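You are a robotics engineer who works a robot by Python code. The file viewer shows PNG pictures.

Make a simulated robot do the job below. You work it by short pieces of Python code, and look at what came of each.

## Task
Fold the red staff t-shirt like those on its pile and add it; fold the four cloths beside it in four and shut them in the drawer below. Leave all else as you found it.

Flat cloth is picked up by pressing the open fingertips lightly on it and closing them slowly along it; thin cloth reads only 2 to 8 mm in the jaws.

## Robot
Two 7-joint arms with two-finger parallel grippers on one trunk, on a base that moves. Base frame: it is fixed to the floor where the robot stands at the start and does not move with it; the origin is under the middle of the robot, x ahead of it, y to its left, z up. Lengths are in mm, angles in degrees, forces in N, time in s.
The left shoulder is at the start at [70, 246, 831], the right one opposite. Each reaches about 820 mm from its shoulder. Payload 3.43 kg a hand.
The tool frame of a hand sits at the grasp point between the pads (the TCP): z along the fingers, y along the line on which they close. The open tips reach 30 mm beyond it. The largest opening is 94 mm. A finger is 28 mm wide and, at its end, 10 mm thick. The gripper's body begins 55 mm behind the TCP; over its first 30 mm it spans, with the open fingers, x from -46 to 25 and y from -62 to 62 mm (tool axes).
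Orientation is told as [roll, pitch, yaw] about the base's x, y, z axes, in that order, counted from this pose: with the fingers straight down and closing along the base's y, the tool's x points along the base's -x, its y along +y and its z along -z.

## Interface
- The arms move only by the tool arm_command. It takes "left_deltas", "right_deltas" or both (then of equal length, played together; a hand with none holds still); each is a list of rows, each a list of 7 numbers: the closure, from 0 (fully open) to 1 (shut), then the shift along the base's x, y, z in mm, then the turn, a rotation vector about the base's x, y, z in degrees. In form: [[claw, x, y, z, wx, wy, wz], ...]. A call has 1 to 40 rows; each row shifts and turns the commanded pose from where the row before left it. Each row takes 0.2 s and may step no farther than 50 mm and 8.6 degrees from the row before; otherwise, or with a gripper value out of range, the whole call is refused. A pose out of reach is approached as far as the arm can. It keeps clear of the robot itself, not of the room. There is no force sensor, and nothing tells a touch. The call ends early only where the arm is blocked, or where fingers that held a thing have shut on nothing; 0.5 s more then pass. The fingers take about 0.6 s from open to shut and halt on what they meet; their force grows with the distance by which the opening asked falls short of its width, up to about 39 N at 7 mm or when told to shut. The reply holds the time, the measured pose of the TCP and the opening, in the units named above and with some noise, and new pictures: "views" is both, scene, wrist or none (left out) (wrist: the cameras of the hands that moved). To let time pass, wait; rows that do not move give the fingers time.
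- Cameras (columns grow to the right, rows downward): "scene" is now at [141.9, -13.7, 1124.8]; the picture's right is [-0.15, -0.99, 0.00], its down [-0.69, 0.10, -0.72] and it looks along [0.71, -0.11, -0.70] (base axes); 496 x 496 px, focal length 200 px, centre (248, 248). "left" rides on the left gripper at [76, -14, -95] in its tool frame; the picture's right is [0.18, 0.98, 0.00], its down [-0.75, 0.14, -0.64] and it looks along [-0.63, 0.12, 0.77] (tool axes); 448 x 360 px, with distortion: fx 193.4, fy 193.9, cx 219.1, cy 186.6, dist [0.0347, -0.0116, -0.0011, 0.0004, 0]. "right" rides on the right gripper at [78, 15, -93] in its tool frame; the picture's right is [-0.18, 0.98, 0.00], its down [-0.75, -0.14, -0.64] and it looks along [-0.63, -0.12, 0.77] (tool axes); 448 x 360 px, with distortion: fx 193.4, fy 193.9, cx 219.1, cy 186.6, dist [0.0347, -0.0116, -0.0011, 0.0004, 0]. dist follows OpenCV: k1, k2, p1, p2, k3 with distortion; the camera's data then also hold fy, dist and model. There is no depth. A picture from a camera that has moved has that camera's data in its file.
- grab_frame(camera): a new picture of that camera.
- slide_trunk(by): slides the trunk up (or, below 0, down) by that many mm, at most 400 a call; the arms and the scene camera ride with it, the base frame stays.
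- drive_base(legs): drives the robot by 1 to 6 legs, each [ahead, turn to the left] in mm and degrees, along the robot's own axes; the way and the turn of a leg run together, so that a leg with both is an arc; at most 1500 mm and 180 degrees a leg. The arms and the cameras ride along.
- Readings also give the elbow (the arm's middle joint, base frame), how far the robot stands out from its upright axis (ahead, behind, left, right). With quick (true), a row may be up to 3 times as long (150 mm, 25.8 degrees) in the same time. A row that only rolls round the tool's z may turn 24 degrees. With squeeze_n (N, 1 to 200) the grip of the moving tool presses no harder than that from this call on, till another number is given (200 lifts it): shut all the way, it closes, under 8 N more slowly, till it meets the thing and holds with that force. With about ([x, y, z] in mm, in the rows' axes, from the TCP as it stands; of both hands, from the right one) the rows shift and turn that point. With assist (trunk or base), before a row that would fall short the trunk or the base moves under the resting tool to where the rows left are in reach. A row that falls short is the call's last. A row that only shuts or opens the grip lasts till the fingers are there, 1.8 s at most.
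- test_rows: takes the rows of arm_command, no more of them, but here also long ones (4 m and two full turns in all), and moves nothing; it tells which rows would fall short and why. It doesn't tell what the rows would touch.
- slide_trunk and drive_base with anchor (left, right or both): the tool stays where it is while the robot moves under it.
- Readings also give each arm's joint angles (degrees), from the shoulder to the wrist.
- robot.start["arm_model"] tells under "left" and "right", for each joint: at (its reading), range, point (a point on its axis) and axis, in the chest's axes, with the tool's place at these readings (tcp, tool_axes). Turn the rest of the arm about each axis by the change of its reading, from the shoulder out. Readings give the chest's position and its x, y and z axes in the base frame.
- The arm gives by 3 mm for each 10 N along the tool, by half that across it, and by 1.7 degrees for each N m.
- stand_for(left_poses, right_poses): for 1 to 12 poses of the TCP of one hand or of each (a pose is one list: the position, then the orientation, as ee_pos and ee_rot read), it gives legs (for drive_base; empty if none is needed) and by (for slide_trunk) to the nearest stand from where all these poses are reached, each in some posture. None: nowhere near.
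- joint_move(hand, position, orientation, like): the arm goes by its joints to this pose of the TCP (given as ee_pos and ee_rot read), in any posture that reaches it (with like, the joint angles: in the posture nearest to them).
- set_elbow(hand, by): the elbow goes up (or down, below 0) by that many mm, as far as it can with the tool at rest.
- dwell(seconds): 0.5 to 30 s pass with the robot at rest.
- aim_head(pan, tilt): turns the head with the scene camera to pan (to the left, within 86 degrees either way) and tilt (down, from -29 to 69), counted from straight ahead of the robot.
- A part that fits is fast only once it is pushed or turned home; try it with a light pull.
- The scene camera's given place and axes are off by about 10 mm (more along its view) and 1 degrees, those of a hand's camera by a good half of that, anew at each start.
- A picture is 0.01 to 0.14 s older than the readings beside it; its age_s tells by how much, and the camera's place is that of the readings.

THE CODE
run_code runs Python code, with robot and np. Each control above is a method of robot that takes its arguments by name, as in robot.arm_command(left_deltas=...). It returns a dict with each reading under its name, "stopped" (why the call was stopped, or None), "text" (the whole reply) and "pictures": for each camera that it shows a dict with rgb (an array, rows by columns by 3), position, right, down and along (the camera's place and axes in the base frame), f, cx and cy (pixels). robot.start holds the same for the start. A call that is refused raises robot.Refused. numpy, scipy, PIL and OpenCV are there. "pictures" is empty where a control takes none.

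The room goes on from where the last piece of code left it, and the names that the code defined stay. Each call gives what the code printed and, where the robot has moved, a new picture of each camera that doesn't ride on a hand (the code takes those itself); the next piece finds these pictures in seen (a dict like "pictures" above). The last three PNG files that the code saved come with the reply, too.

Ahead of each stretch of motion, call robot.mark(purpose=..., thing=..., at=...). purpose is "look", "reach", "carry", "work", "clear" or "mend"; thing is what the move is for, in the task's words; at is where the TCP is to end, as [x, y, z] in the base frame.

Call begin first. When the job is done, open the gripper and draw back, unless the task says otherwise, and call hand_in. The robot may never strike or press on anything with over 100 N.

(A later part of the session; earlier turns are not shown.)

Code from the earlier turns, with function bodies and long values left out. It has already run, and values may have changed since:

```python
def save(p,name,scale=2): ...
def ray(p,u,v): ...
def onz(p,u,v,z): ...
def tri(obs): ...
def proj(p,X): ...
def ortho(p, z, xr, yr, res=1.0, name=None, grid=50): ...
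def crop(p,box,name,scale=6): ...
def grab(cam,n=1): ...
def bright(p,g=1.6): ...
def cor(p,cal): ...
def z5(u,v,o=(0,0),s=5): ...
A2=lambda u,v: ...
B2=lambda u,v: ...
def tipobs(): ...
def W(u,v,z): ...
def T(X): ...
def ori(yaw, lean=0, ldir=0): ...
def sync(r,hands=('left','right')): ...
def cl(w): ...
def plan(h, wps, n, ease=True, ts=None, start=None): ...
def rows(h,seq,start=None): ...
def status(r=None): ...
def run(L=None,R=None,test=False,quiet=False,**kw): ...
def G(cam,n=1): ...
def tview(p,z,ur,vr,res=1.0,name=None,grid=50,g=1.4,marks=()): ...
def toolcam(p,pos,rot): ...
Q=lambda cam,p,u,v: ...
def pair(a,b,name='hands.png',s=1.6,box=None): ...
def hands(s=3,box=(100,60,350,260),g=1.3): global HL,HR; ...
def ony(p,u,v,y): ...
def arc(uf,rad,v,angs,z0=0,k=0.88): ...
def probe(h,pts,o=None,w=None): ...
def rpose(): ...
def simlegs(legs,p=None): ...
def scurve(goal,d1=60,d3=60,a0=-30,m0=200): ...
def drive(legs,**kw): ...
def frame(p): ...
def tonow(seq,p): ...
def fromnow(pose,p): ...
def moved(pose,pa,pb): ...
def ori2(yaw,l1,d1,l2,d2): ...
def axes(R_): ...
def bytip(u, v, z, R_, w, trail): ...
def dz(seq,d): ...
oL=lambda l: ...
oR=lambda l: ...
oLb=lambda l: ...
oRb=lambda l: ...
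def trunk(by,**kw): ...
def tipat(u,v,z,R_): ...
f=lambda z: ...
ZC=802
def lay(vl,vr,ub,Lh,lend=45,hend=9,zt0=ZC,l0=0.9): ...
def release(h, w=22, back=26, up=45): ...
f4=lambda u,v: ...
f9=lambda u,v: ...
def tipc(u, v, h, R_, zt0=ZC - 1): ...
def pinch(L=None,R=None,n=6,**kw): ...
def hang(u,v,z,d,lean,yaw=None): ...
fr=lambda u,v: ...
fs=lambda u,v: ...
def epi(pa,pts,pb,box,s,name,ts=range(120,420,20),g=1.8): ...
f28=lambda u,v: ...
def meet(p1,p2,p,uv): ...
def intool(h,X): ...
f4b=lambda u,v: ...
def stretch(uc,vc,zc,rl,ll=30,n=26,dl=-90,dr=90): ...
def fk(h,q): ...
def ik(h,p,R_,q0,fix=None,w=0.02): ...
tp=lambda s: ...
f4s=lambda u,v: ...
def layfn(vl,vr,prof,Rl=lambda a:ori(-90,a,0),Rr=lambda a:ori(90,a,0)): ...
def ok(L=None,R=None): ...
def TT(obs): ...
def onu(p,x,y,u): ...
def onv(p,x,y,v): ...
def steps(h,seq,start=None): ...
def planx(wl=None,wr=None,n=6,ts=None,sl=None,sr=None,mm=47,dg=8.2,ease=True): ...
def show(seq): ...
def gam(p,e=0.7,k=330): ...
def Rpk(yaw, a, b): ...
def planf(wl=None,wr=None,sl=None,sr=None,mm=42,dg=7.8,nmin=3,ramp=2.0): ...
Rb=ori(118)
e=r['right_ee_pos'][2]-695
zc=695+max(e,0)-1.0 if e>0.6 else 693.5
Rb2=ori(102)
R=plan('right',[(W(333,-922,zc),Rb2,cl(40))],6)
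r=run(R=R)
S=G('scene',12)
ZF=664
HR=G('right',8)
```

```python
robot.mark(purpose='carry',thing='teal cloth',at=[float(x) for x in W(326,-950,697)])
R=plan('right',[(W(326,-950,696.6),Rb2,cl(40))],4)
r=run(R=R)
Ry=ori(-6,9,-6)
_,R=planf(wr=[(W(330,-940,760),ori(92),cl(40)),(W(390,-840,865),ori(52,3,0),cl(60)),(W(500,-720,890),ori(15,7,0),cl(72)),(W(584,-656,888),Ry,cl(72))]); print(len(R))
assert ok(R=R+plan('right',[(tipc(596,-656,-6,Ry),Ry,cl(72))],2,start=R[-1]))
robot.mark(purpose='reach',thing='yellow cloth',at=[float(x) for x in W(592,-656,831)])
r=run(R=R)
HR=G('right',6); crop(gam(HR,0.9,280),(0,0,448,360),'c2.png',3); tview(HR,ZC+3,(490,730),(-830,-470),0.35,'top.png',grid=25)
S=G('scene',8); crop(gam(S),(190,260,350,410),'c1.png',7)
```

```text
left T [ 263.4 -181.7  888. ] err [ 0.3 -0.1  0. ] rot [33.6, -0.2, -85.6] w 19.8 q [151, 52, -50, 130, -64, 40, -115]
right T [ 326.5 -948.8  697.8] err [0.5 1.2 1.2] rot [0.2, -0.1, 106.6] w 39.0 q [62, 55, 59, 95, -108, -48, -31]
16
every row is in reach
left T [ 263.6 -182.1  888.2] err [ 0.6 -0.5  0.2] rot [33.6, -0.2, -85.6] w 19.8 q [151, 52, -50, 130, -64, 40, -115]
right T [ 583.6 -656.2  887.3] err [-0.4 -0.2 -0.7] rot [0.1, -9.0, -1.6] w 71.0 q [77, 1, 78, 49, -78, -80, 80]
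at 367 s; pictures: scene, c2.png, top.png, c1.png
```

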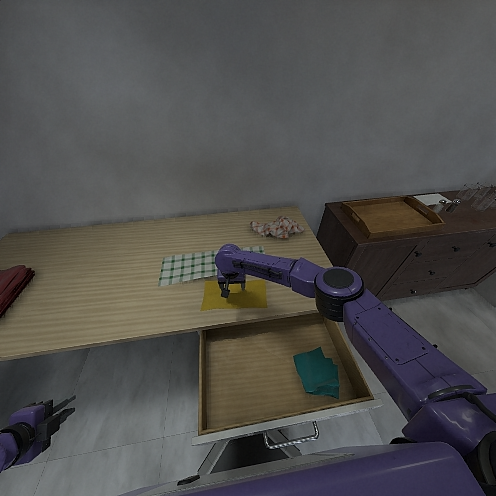

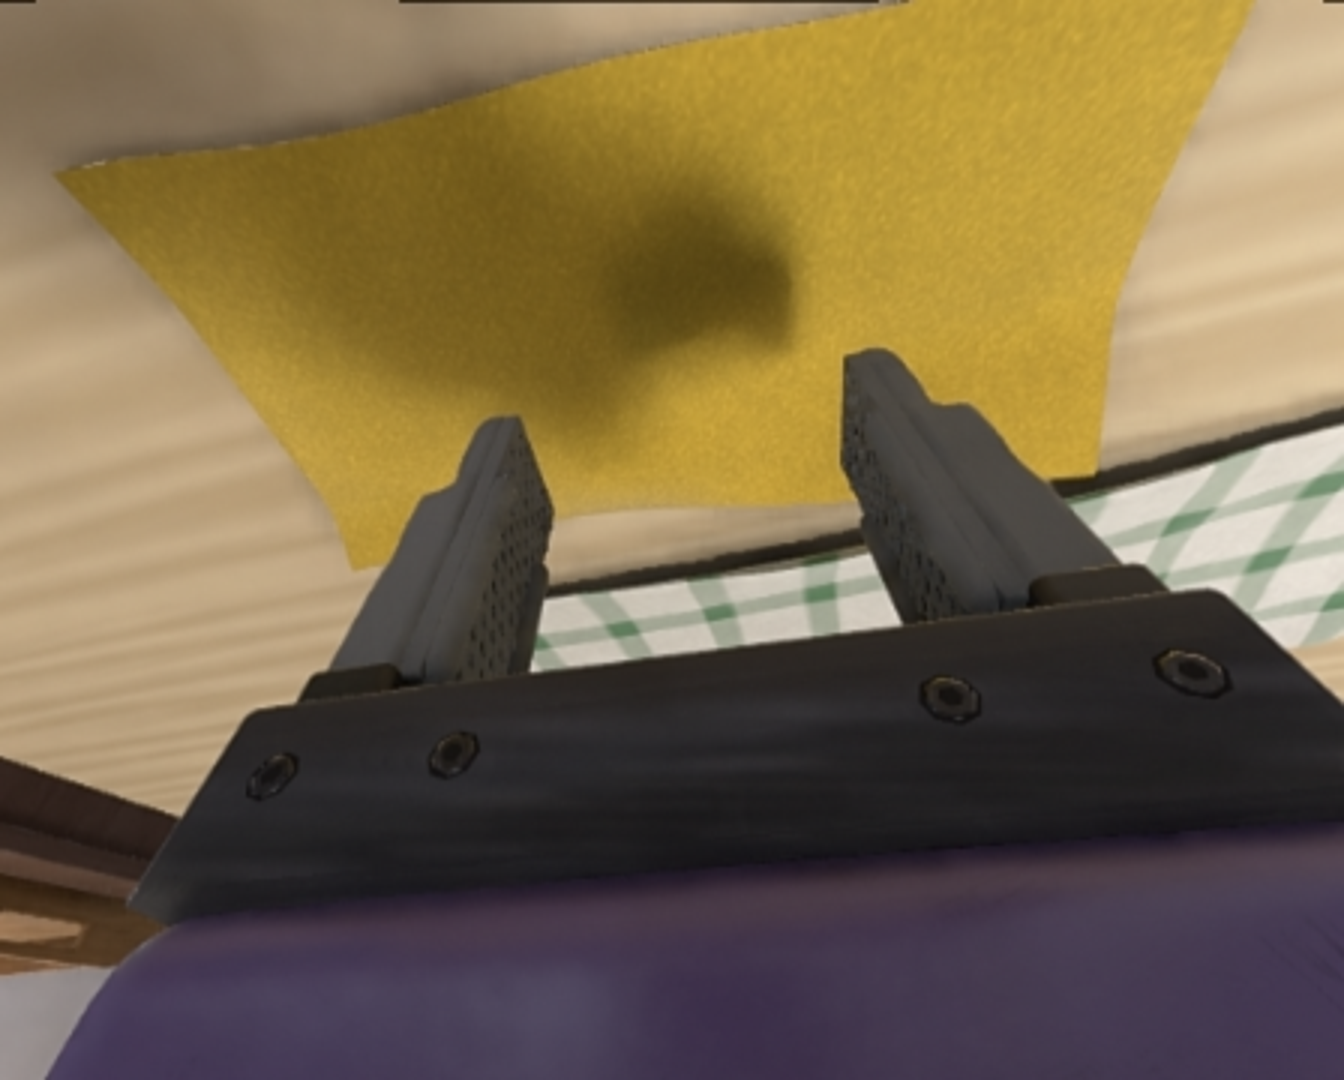

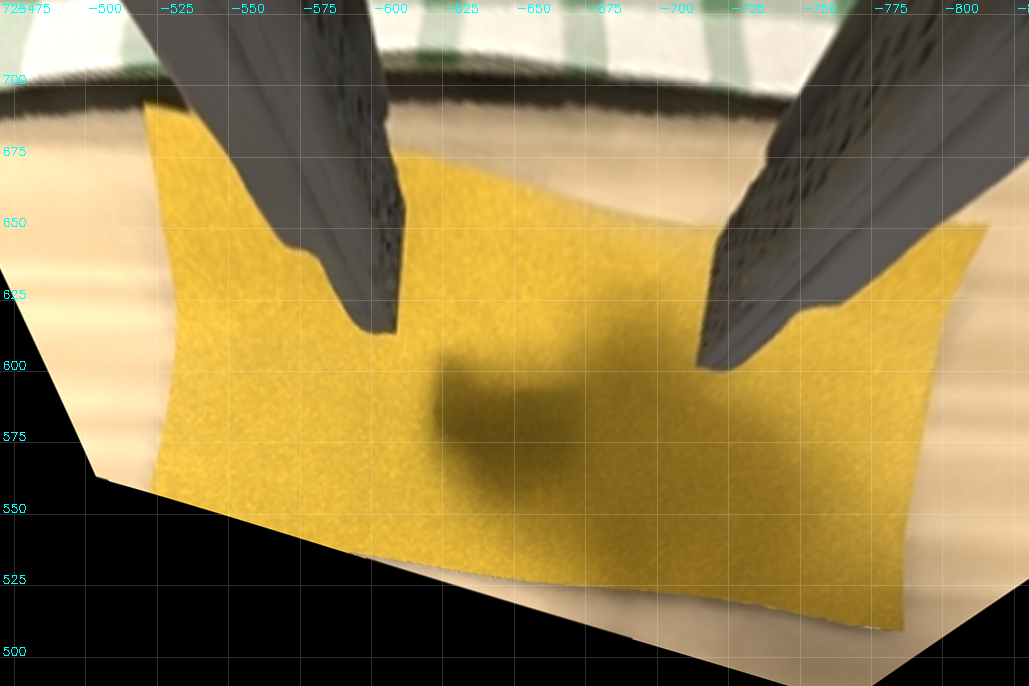

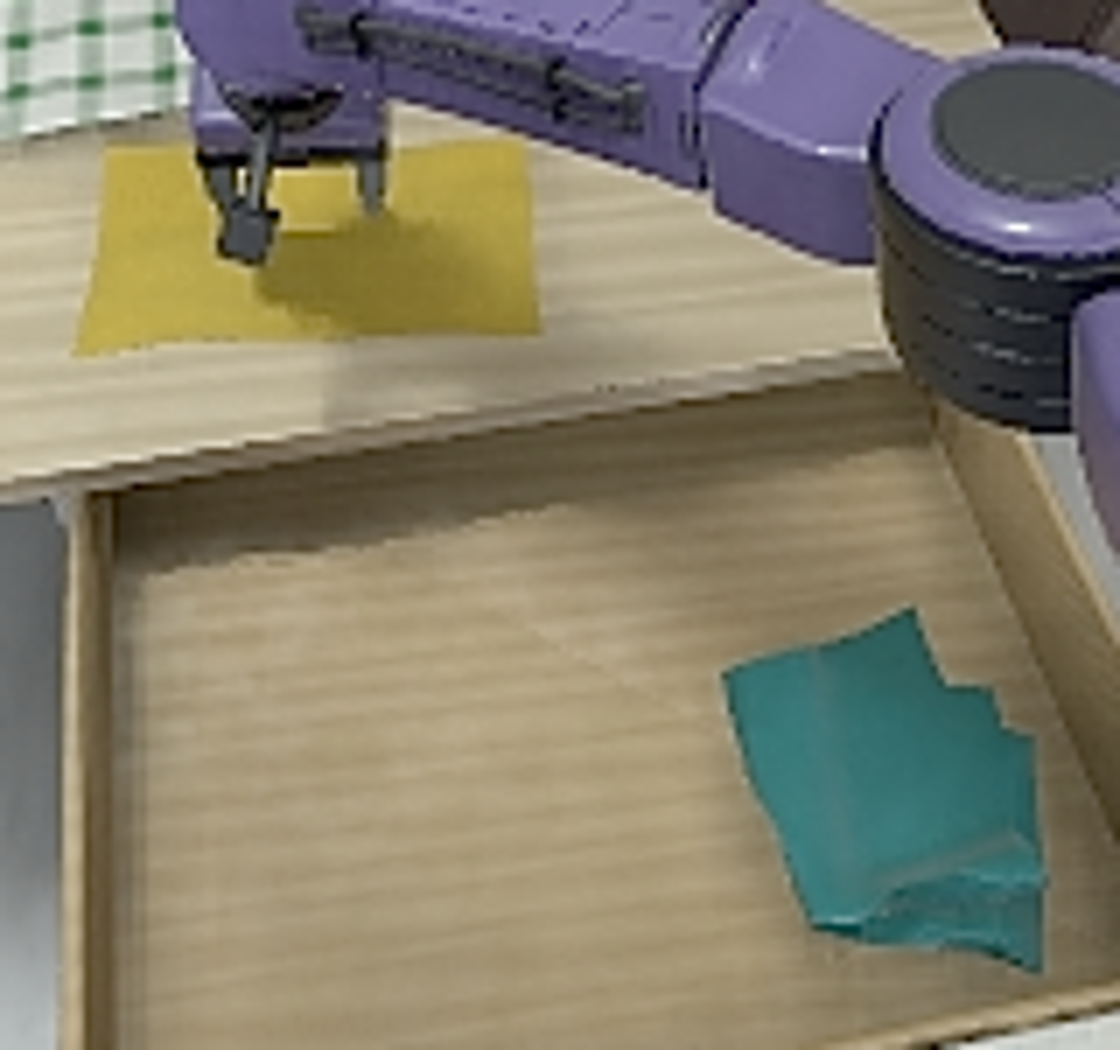

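```python
Ry=ori(-8,8,-8)
p=tipc(596,-661.5,-5,Ry)
R=plan('right',[(p,Ry,cl(72))],5)
assert ok(R=R)
r=run(R=R)
robot.mark(purpose='work',thing='yellow cloth',at=[float(x) for x in W(590,-661,960)])
r=run(R=plan('right',[(p,Ry,cl(30))],7,ease=False))
HR=G('right',6); crop(gam(HR,0.9,280),(0,0,448,360),'c2.png',3); tview(HR,ZC+2,(490,730),(-830,-470),0.35,'top.png',grid=25)
S=G('scene',8); crop(gam(S),(190,260,280,320),'c1.png',12)
```

```text
every row is in reach
left T [ 262.1 -181.7  888.1] err [-0.9 -0.1  0.1] rot [33.7, -0.2, -85.6] w 19.8 q [151, 52, -50, 130, -64, 40, -115]
right T [ 591.6 -660.6  833.3] err [-0.3  0.4  6.1] rot [0.0, -8.0, -3.5] w 71.0 q [70, -9, 77, 27, -77, -74, 69]
left T [ 262.  -181.9  888.6] err [-1.  -0.3  0.6] rot [33.7, -0.2, -85.6] w 19.8 q [151, 52, -50, 130, -64, 40, -115]
right T [ 591.9 -660.8  833.3] err [0.  0.1 6.1] rot [0.1, -8.0, -3.6] w 29.1 q [70, -9, 77, 27, -77, -74, 69]
at 371 s; pictures: scene, c2.png, top.png, c1.png
```

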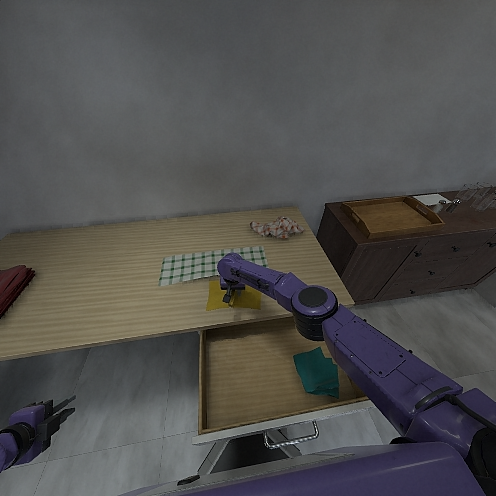

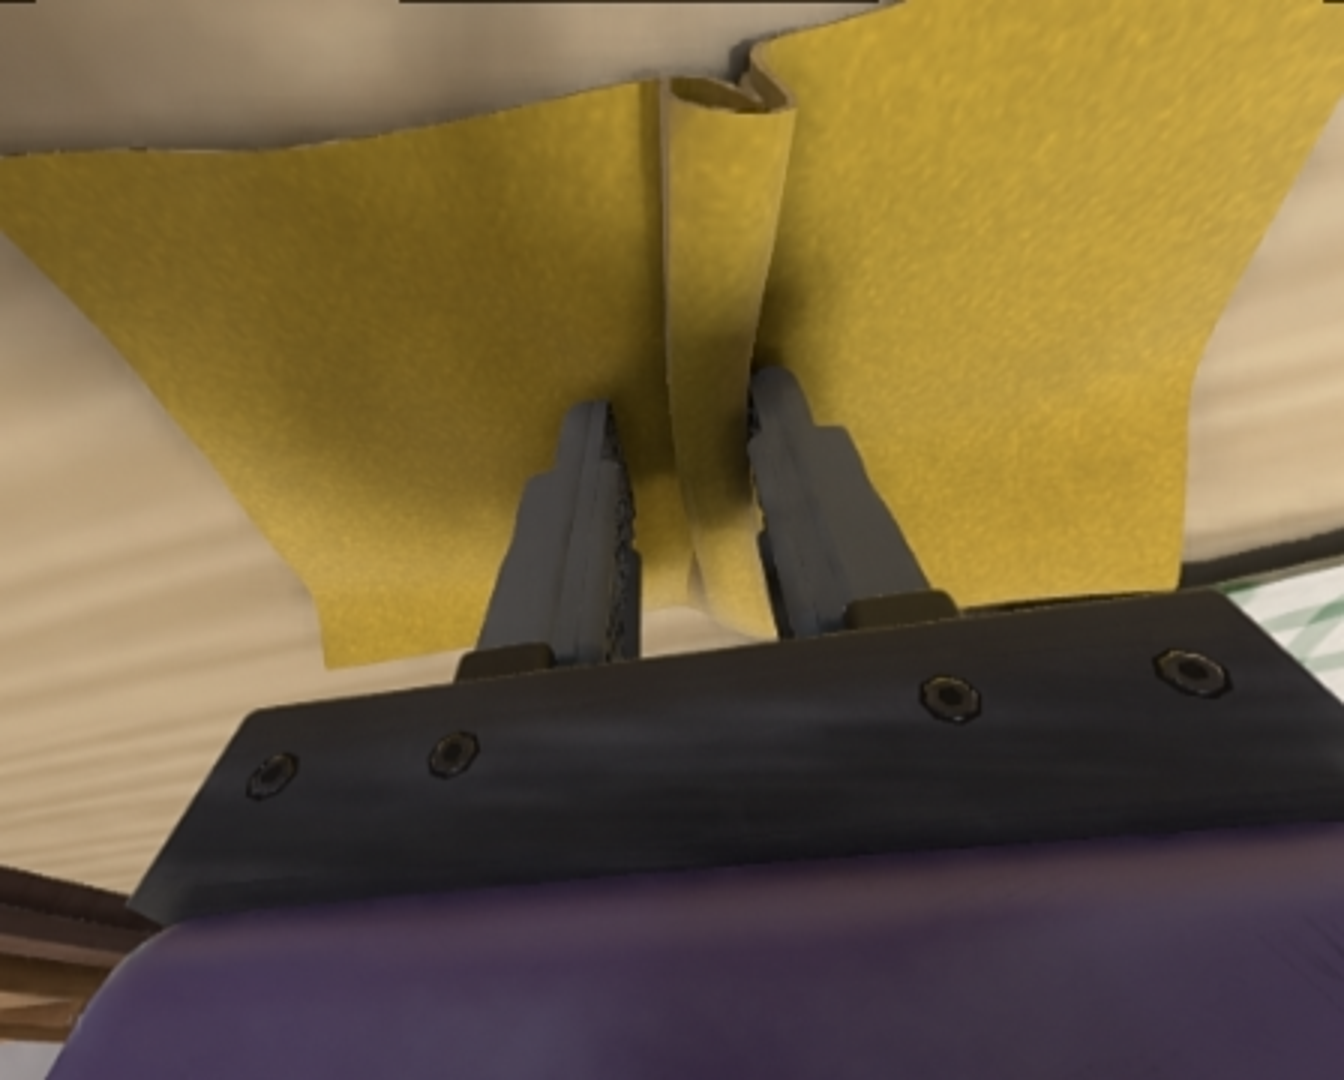

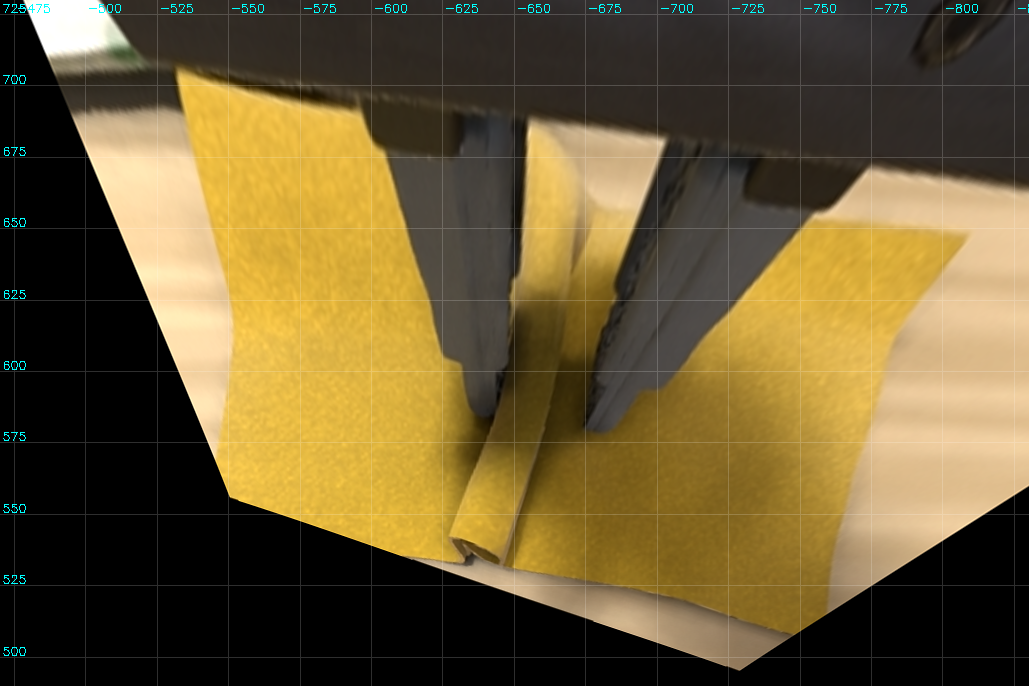

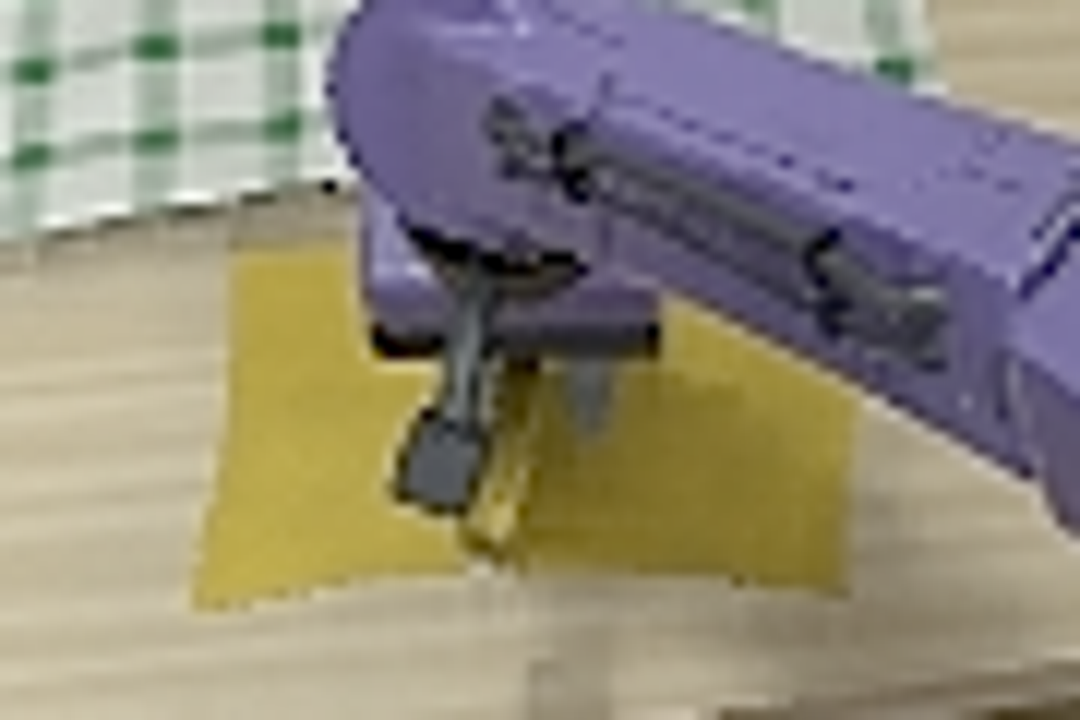

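```python
r=pinch(R=(0,0),n=4)
assert r['right_width']>3
Ry2=ori(-8,5,-8)
p=tipat(585,-664,802+128,Ry2)[0]
R=plan('right',[(p,Ry2,1.0)],8)
assert ok(R=R)
r=run(R=R)
HR=G('right',6); crop(gam(HR,0.9,280),(0,0,448,360),'c2.png',3)
S=G('scene',8); crop(gam(S),(190,235,280,315),'c1.png',12)
```

```text
left T [ 262.1 -181.8  888.5] err [-0.9 -0.2  0.5] rot [33.7, -0.2, -85.6] w 19.8 q [151, 52, -50, 130, -64, 40, -115]
right T [ 592.  -660.1  833.3] err [0.2 0.8 6. ] rot [0.0, -7.9, -3.4] w 3.5 q [70, -9, 77, 26, -76, -74, 68]
every row is in reach
left T [ 263.4 -181.9  888. ] err [ 0.4 -0.3  0. ] rot [33.6, -0.2, -85.6] w 19.8 q [151, 52, -50, 130, -64, 40, -115]
right T [ 582.2 -663.9  960.1] err [-0.2 -0.3  0.2] rot [0.2, -5.3, -3.4] w 3.5 q [83, 5, 83, 55, -69, -91, 85]
at 382 s; pictures: scene, c2.png, c1.png
```

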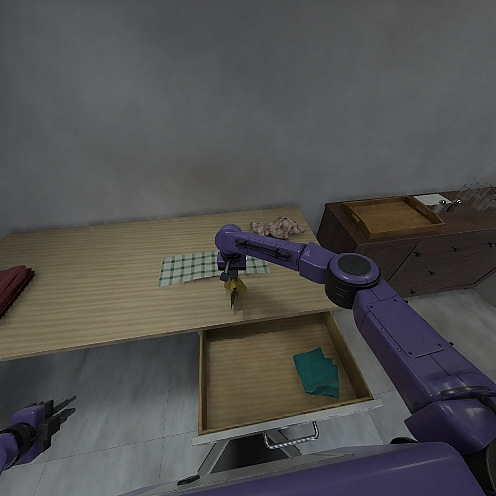

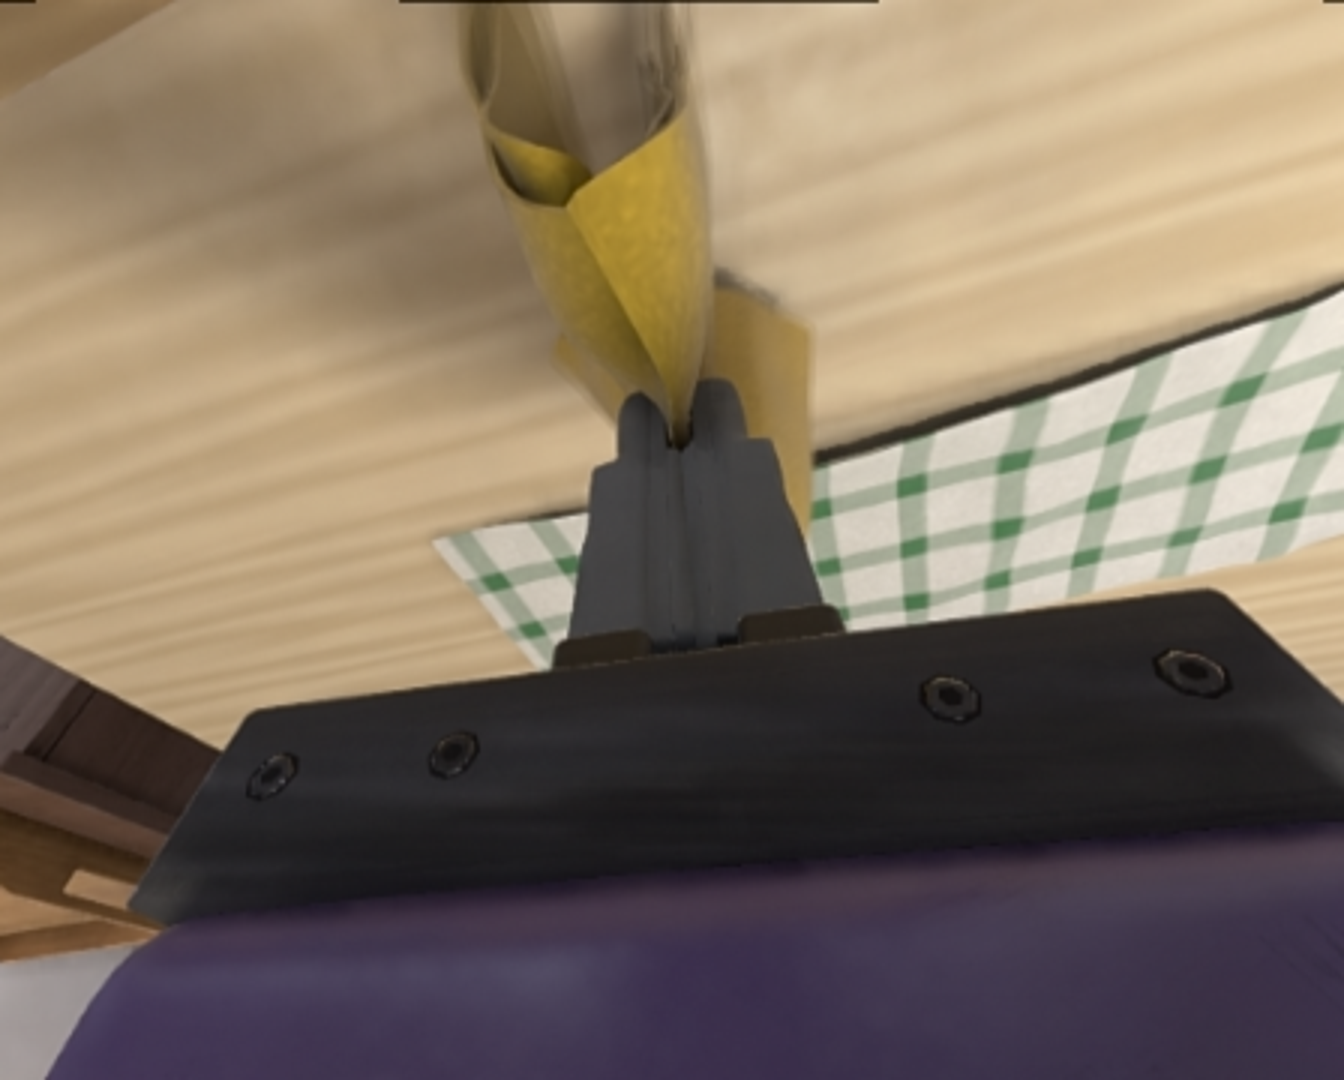

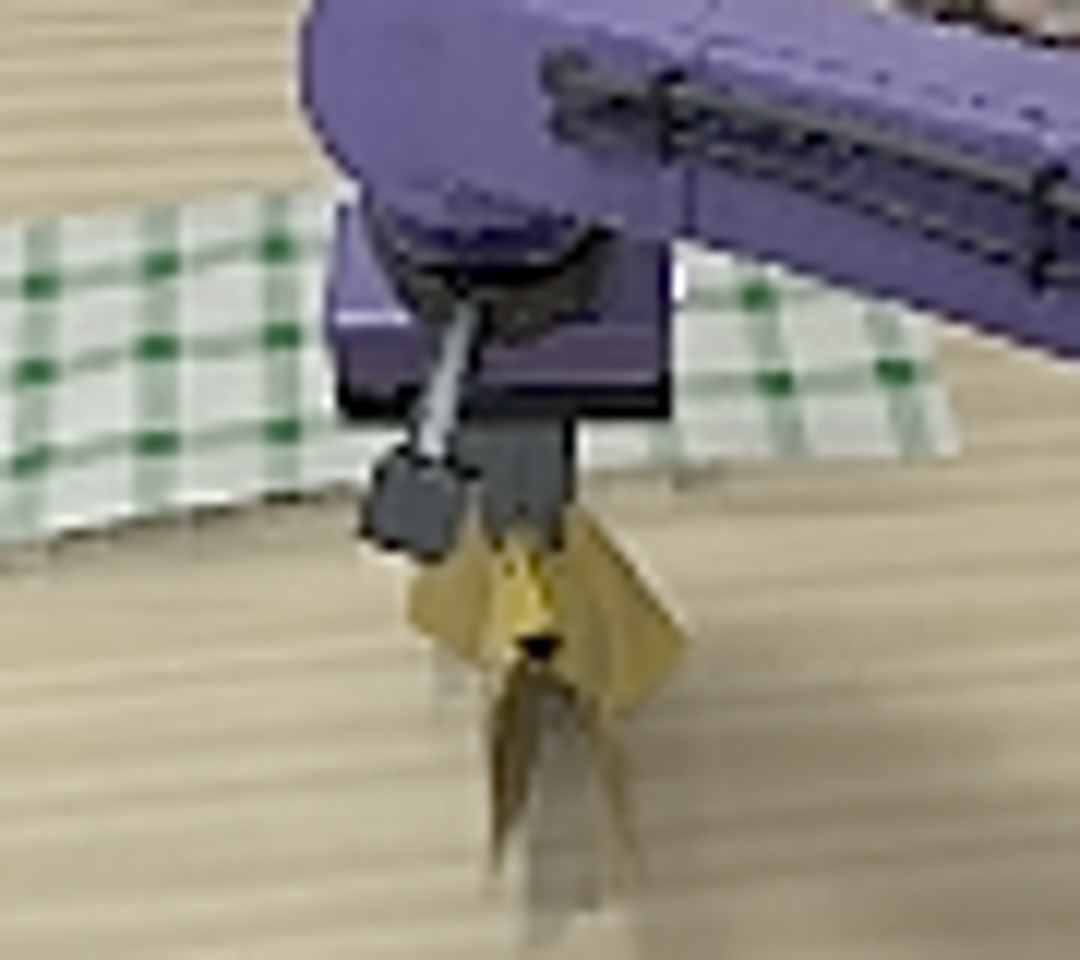

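```python
def Rs(yaw,a,b,dirn):
    # closing along v; a: tips forward; b: tips trail toward azimuth dirn
    return ori2(yaw,a,0,b,dirn)
wp=[tipat(u,v,z,Rs(y,6,b,90))+(1.0,) for u,v,z,y,b in ((470,-620,932,-4,4),(398,-584,868,0,14),(394,-586,795,0,28),(394,-615,752,0,34),(394,-660,706,0,38),(394,-694,679,0,40))]
_,A=planf(wr=wp[:2],mm=36); _,B=planf(wr=wp,mm=26); print(len(B)); show(B)
assert ok(R=B)
robot.mark(purpose='carry',thing='yellow cloth',at=[float(x) for x in B[-1][0]])
r=run(R=B)
HR=G('right',4); crop(gam(HR,0.9,280),(0,0,448,360),'c2.png',3)
S=G('scene',8); tview(gam(S),ZF+4,(160,520),(-1060,-500),0.5,'top.png',grid=50,g=1.0)
```

```text
20
[ 573 -660  960] [ 552 -653  961] [ 527 -645  961] [ 503 -636  962] [ 482 -628  962] [ 460 -619  961] [ 437 -610  951] [ 415 -600  933] [ 399 -593  911] [ 394 -591  890] [ 393 -593  864] [ 392 -597  837] [ 391 -603  813] [ 391 -618  792] [ 391 -636  772] [ 391 -652  754] [ 392 -671  736] [ 392 -690  720] [ 392 -706  707] [ 392 -713  702]
every row is in reach
left T [ 263.5 -181.9  888.1] err [ 0.5 -0.3  0.1] rot [33.6, -0.2, -85.6] w 19.8 q [151, 52, -50, 130, -64, 40, -115]
right T [ 391.4 -714.2  701.2] err [-0.2 -0.9 -0.7] rot [40.2, -6.3, 4.3] w 3.5 q [43, 34, 85, 76, -71, -26, 19]
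at 388 s; pictures: scene, c2.png, top.png
```

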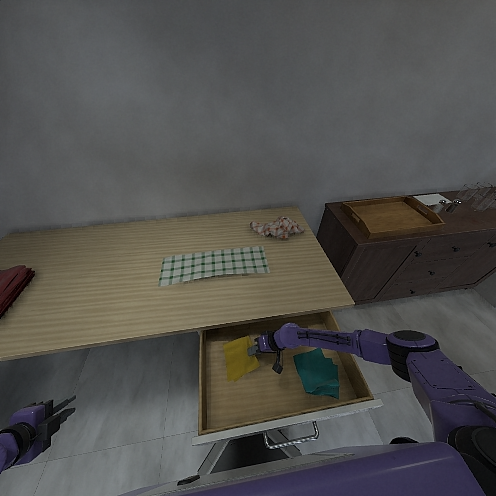

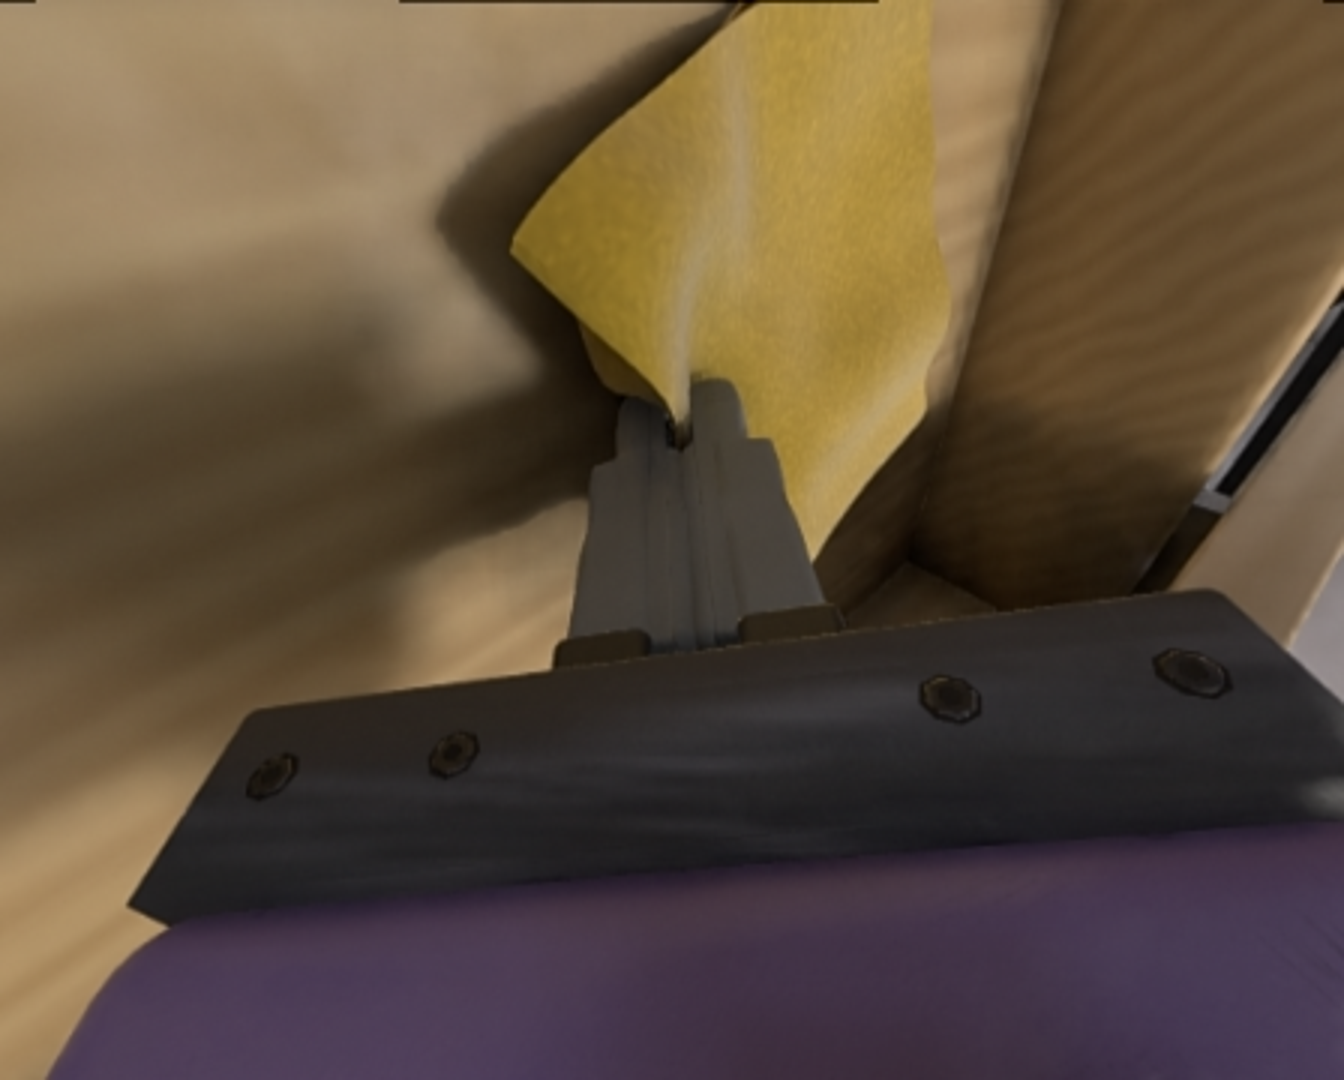

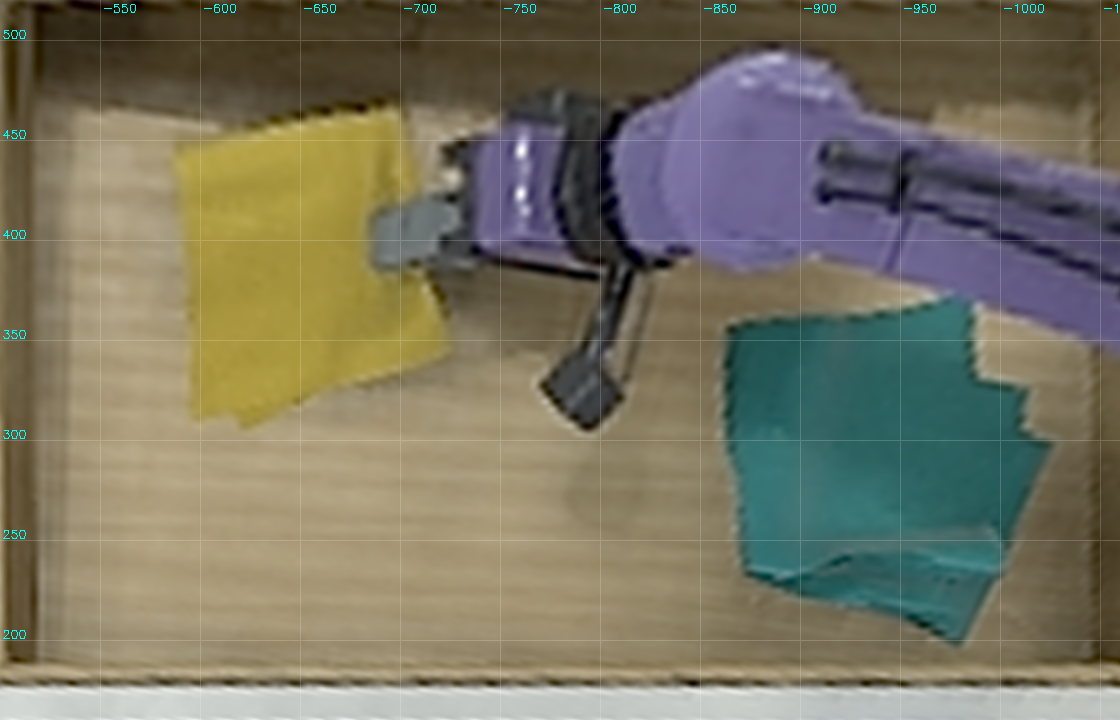

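```python
wr=release('right',22,32,60)
R=plan('right',wr,10,ts=[3,7,10])
assert ok(R=R)
robot.mark(purpose='clear',thing='yellow cloth',at=[float(x) for x in R[-1][0]])
r=run(R=R)
HR=G('right',4); crop(gam(HR,0.9,280),(0,0,448,360),'c2.png',3)
S=G('scene',8); tview(gam(S),ZF+4,(160,520),(-1060,-500),0.5,'top.png',grid=50,g=1.0)
```

```text
every row is in reach
left T [ 263.4 -182.   888.1] err [ 0.4 -0.4  0.1] rot [33.6, -0.2, -85.6] w 19.8 q [151, 52, -50, 130, -64, 40, -115]
right T [ 385.2 -752.6  767.3] err [ 0.1  0.  -0.6] rot [40.2, -5.8, 4.4] w 22.4 q [50, 48, 83, 93, -74, -30, 29]
at 390 s; pictures: scene, c2.png, top.png
```

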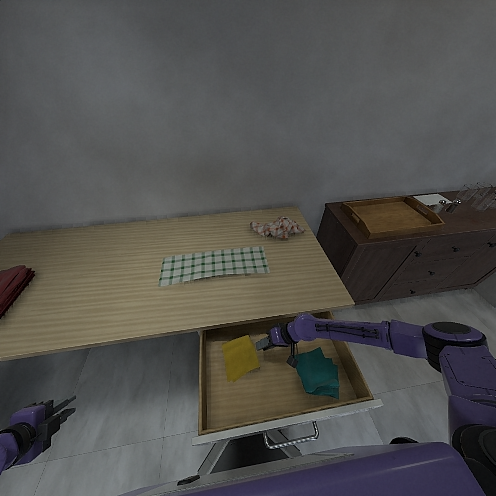

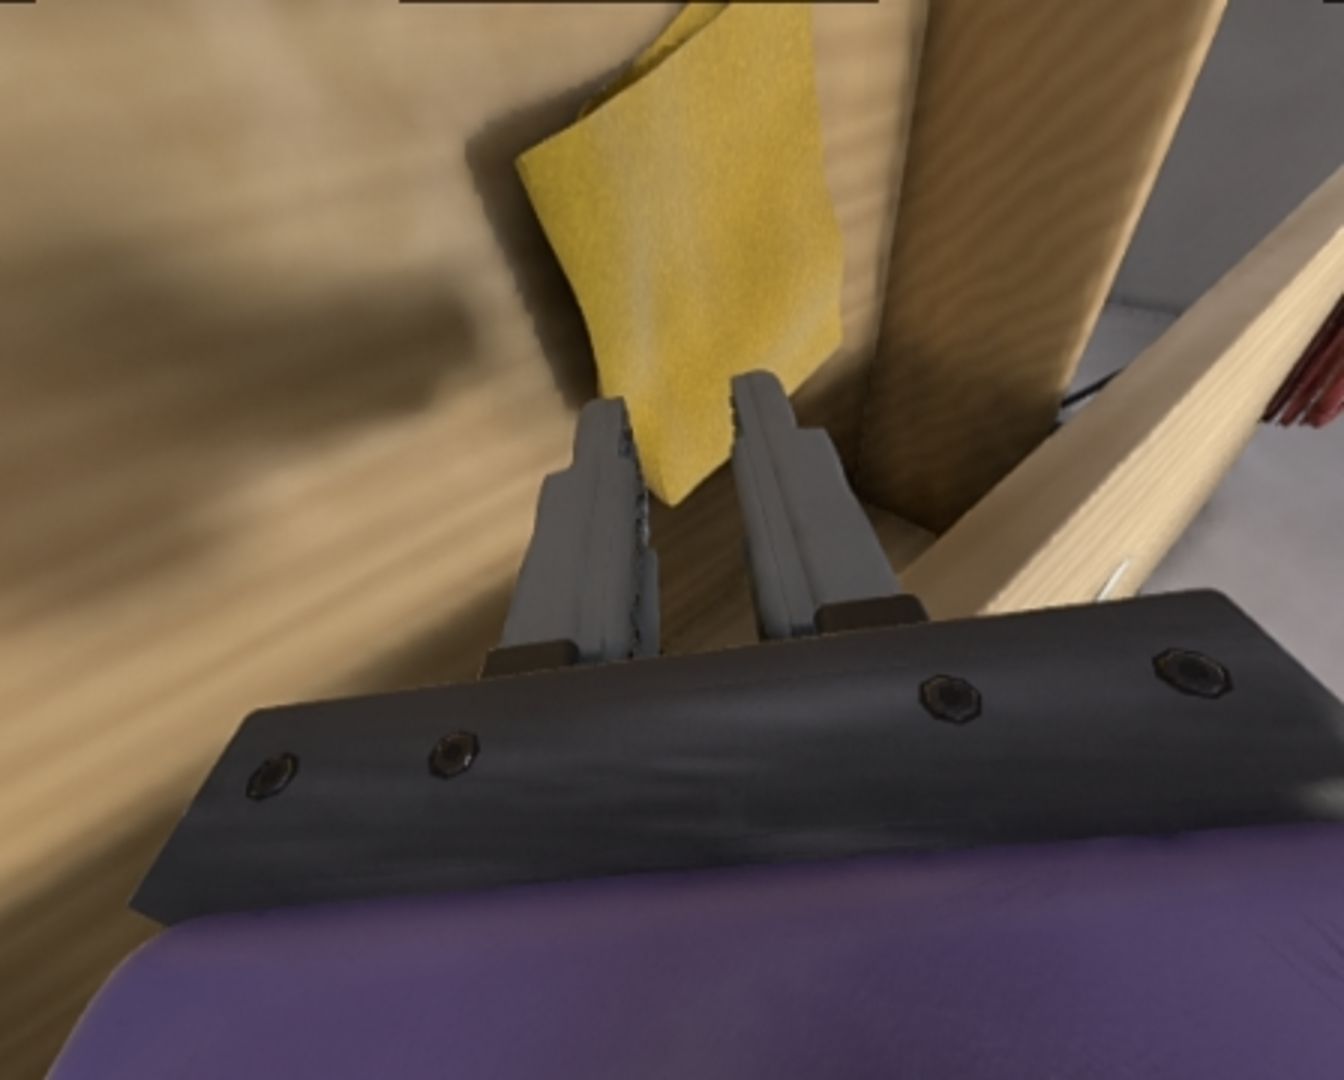

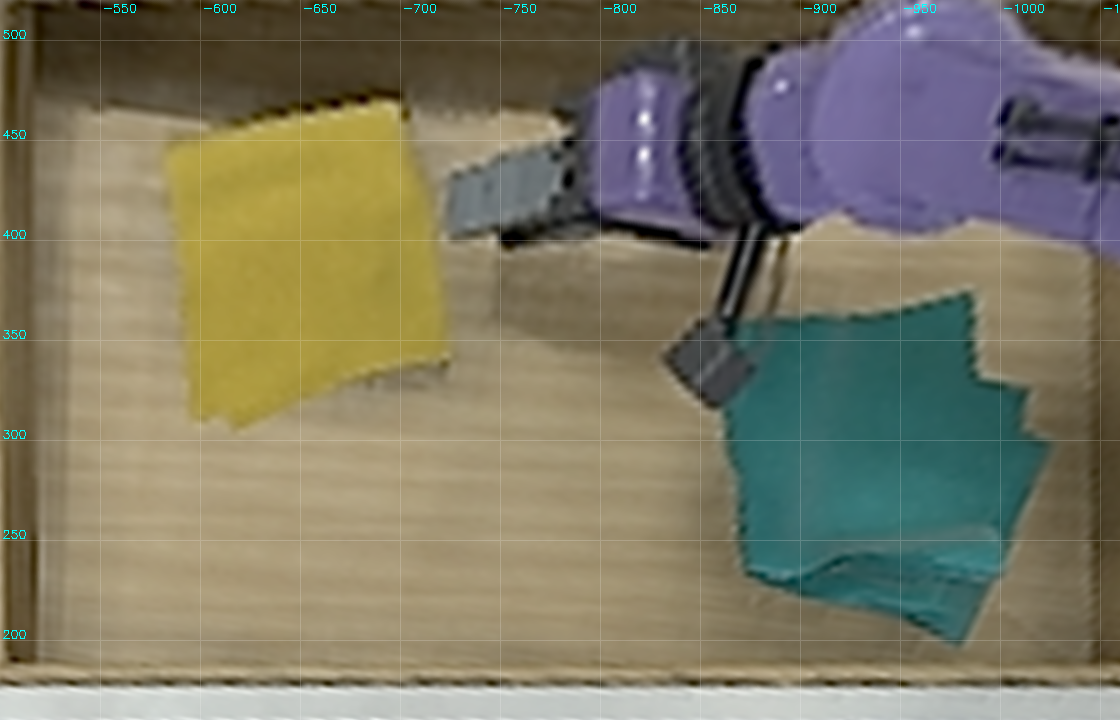

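```python
_,R=planf(wr=[(W(370,-860,790),ori2(45,3,0,18,90),cl(40)),(W(338,-955,752),ori(90),cl(50))]); print(len(R))
assert ok(R=R)
robot.mark(purpose='mend',thing='teal cloth',at=[float(x) for x in W(338,-958,697)])
r=run(R=R)
HR=G('right',8); crop(gam(HR,0.9,300),(0,0,448,360),'c2.png',3)
tview(gam(HR,0.8,330),ZF+4,(190,430),(-1050,-820),0.25,'top.png',grid=25,g=1.0)
```

```text
14
every row is in reach
left T [ 263.5 -181.9  888. ] err [ 0.5 -0.3  0. ] rot [33.6, -0.2, -85.6] w 19.8 q [151, 52, -50, 130, -64, 40, -115]
right T [ 338.2 -955.5  751.7] err [ 0.2 -0.5 -0.3] rot [0.1, 0.0, 94.4] w 48.3 q [62, 63, 68, 104, -104, -58, -21]
at 394 s; pictures: scene, c2.png, top.png
```

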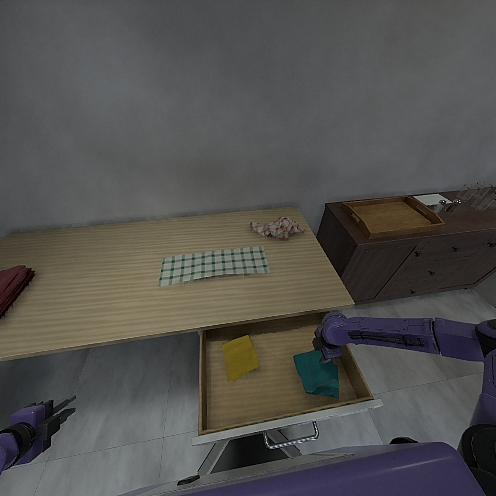

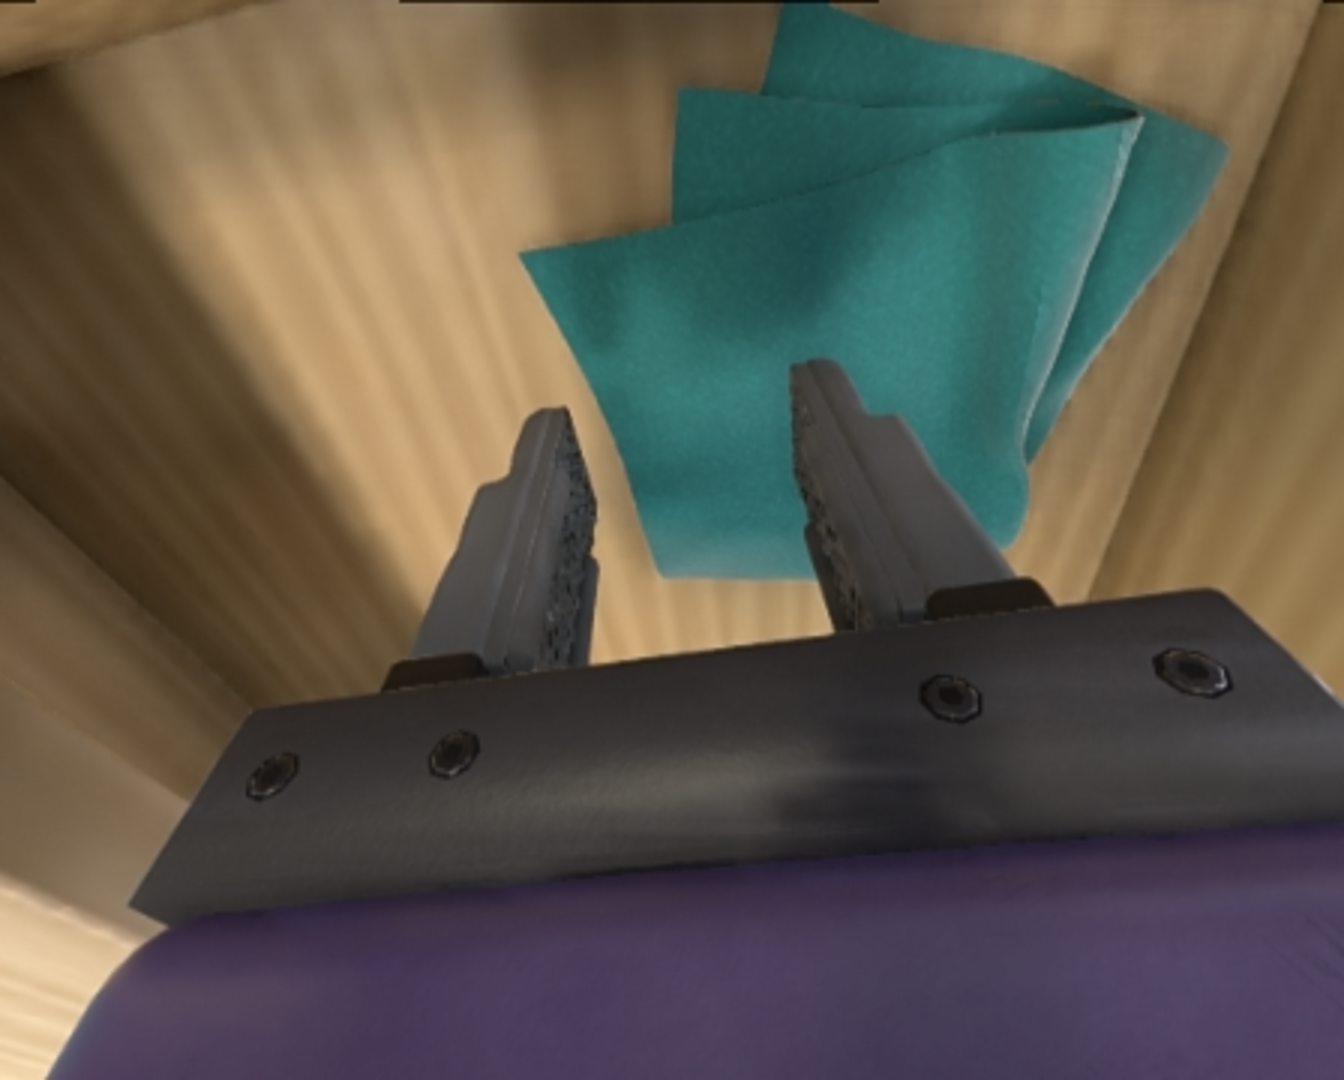

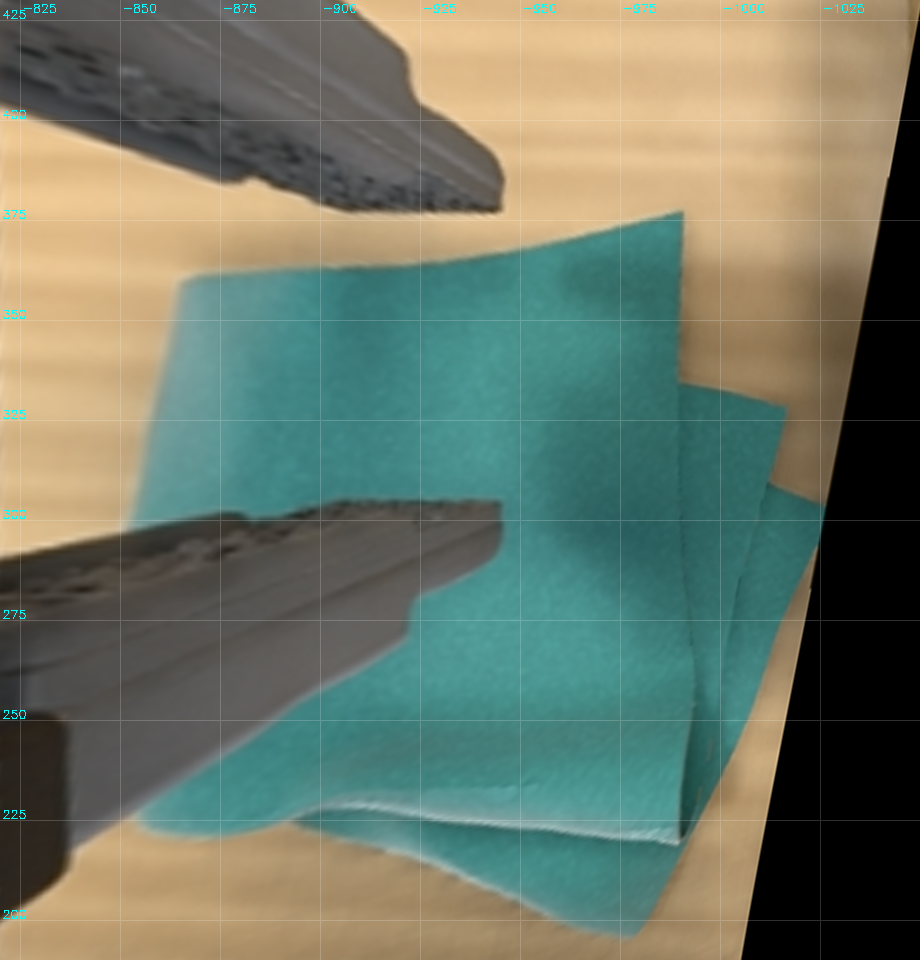

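```python
Rc=ori(184)
_,R=planf(wr=[(W(353,-952,712),Rc,cl(48)),(W(353,-952,693.3),Rc,cl(48))],mm=14); print(len(R))
assert ok(R=R)
r=run(R=R)
e=r['right_ee_pos'][2]-693.3; print(e)
if e<1.2: r=run(R=plan('right',[(W(353,-952,691.5),Rc,cl(48))],1))
r=pinch(R=(0,0),n=7)
HR=G('right',6); crop(gam(HR,0.9,300),(0,0,448,360),'c2.png',3)
```

```text
15
every row is in reach
left T [ 262.7 -181.4  888. ] err [-0.4  0.2  0. ] rot [33.7, -0.2, -85.6] w 19.8 q [151, 52, -50, 130, -64, 40, -115]
right T [ 353.8 -952.1  696.7] err [ 0.8 -0.1  3.4] rot [-0.5, -0.1, -171.4] w 48.0 q [60, 53, 64, 89, -102, -49, -120]
3.400000000000091
left T [ 262.9 -181.2  887.9] err [-0.2  0.4 -0.1] rot [33.6, -0.2, -85.6] w 19.8 q [151, 52, -50, 130, -64, 40, -115]
right T [ 353.7 -950.5  697. ] err [0.7 1.5 3.7] rot [-0.2, -0.1, -171.4] w 7.4 q [60, 52, 64, 90, -103, -49, -119]
at 404 s; pictures: scene, c2.png
```

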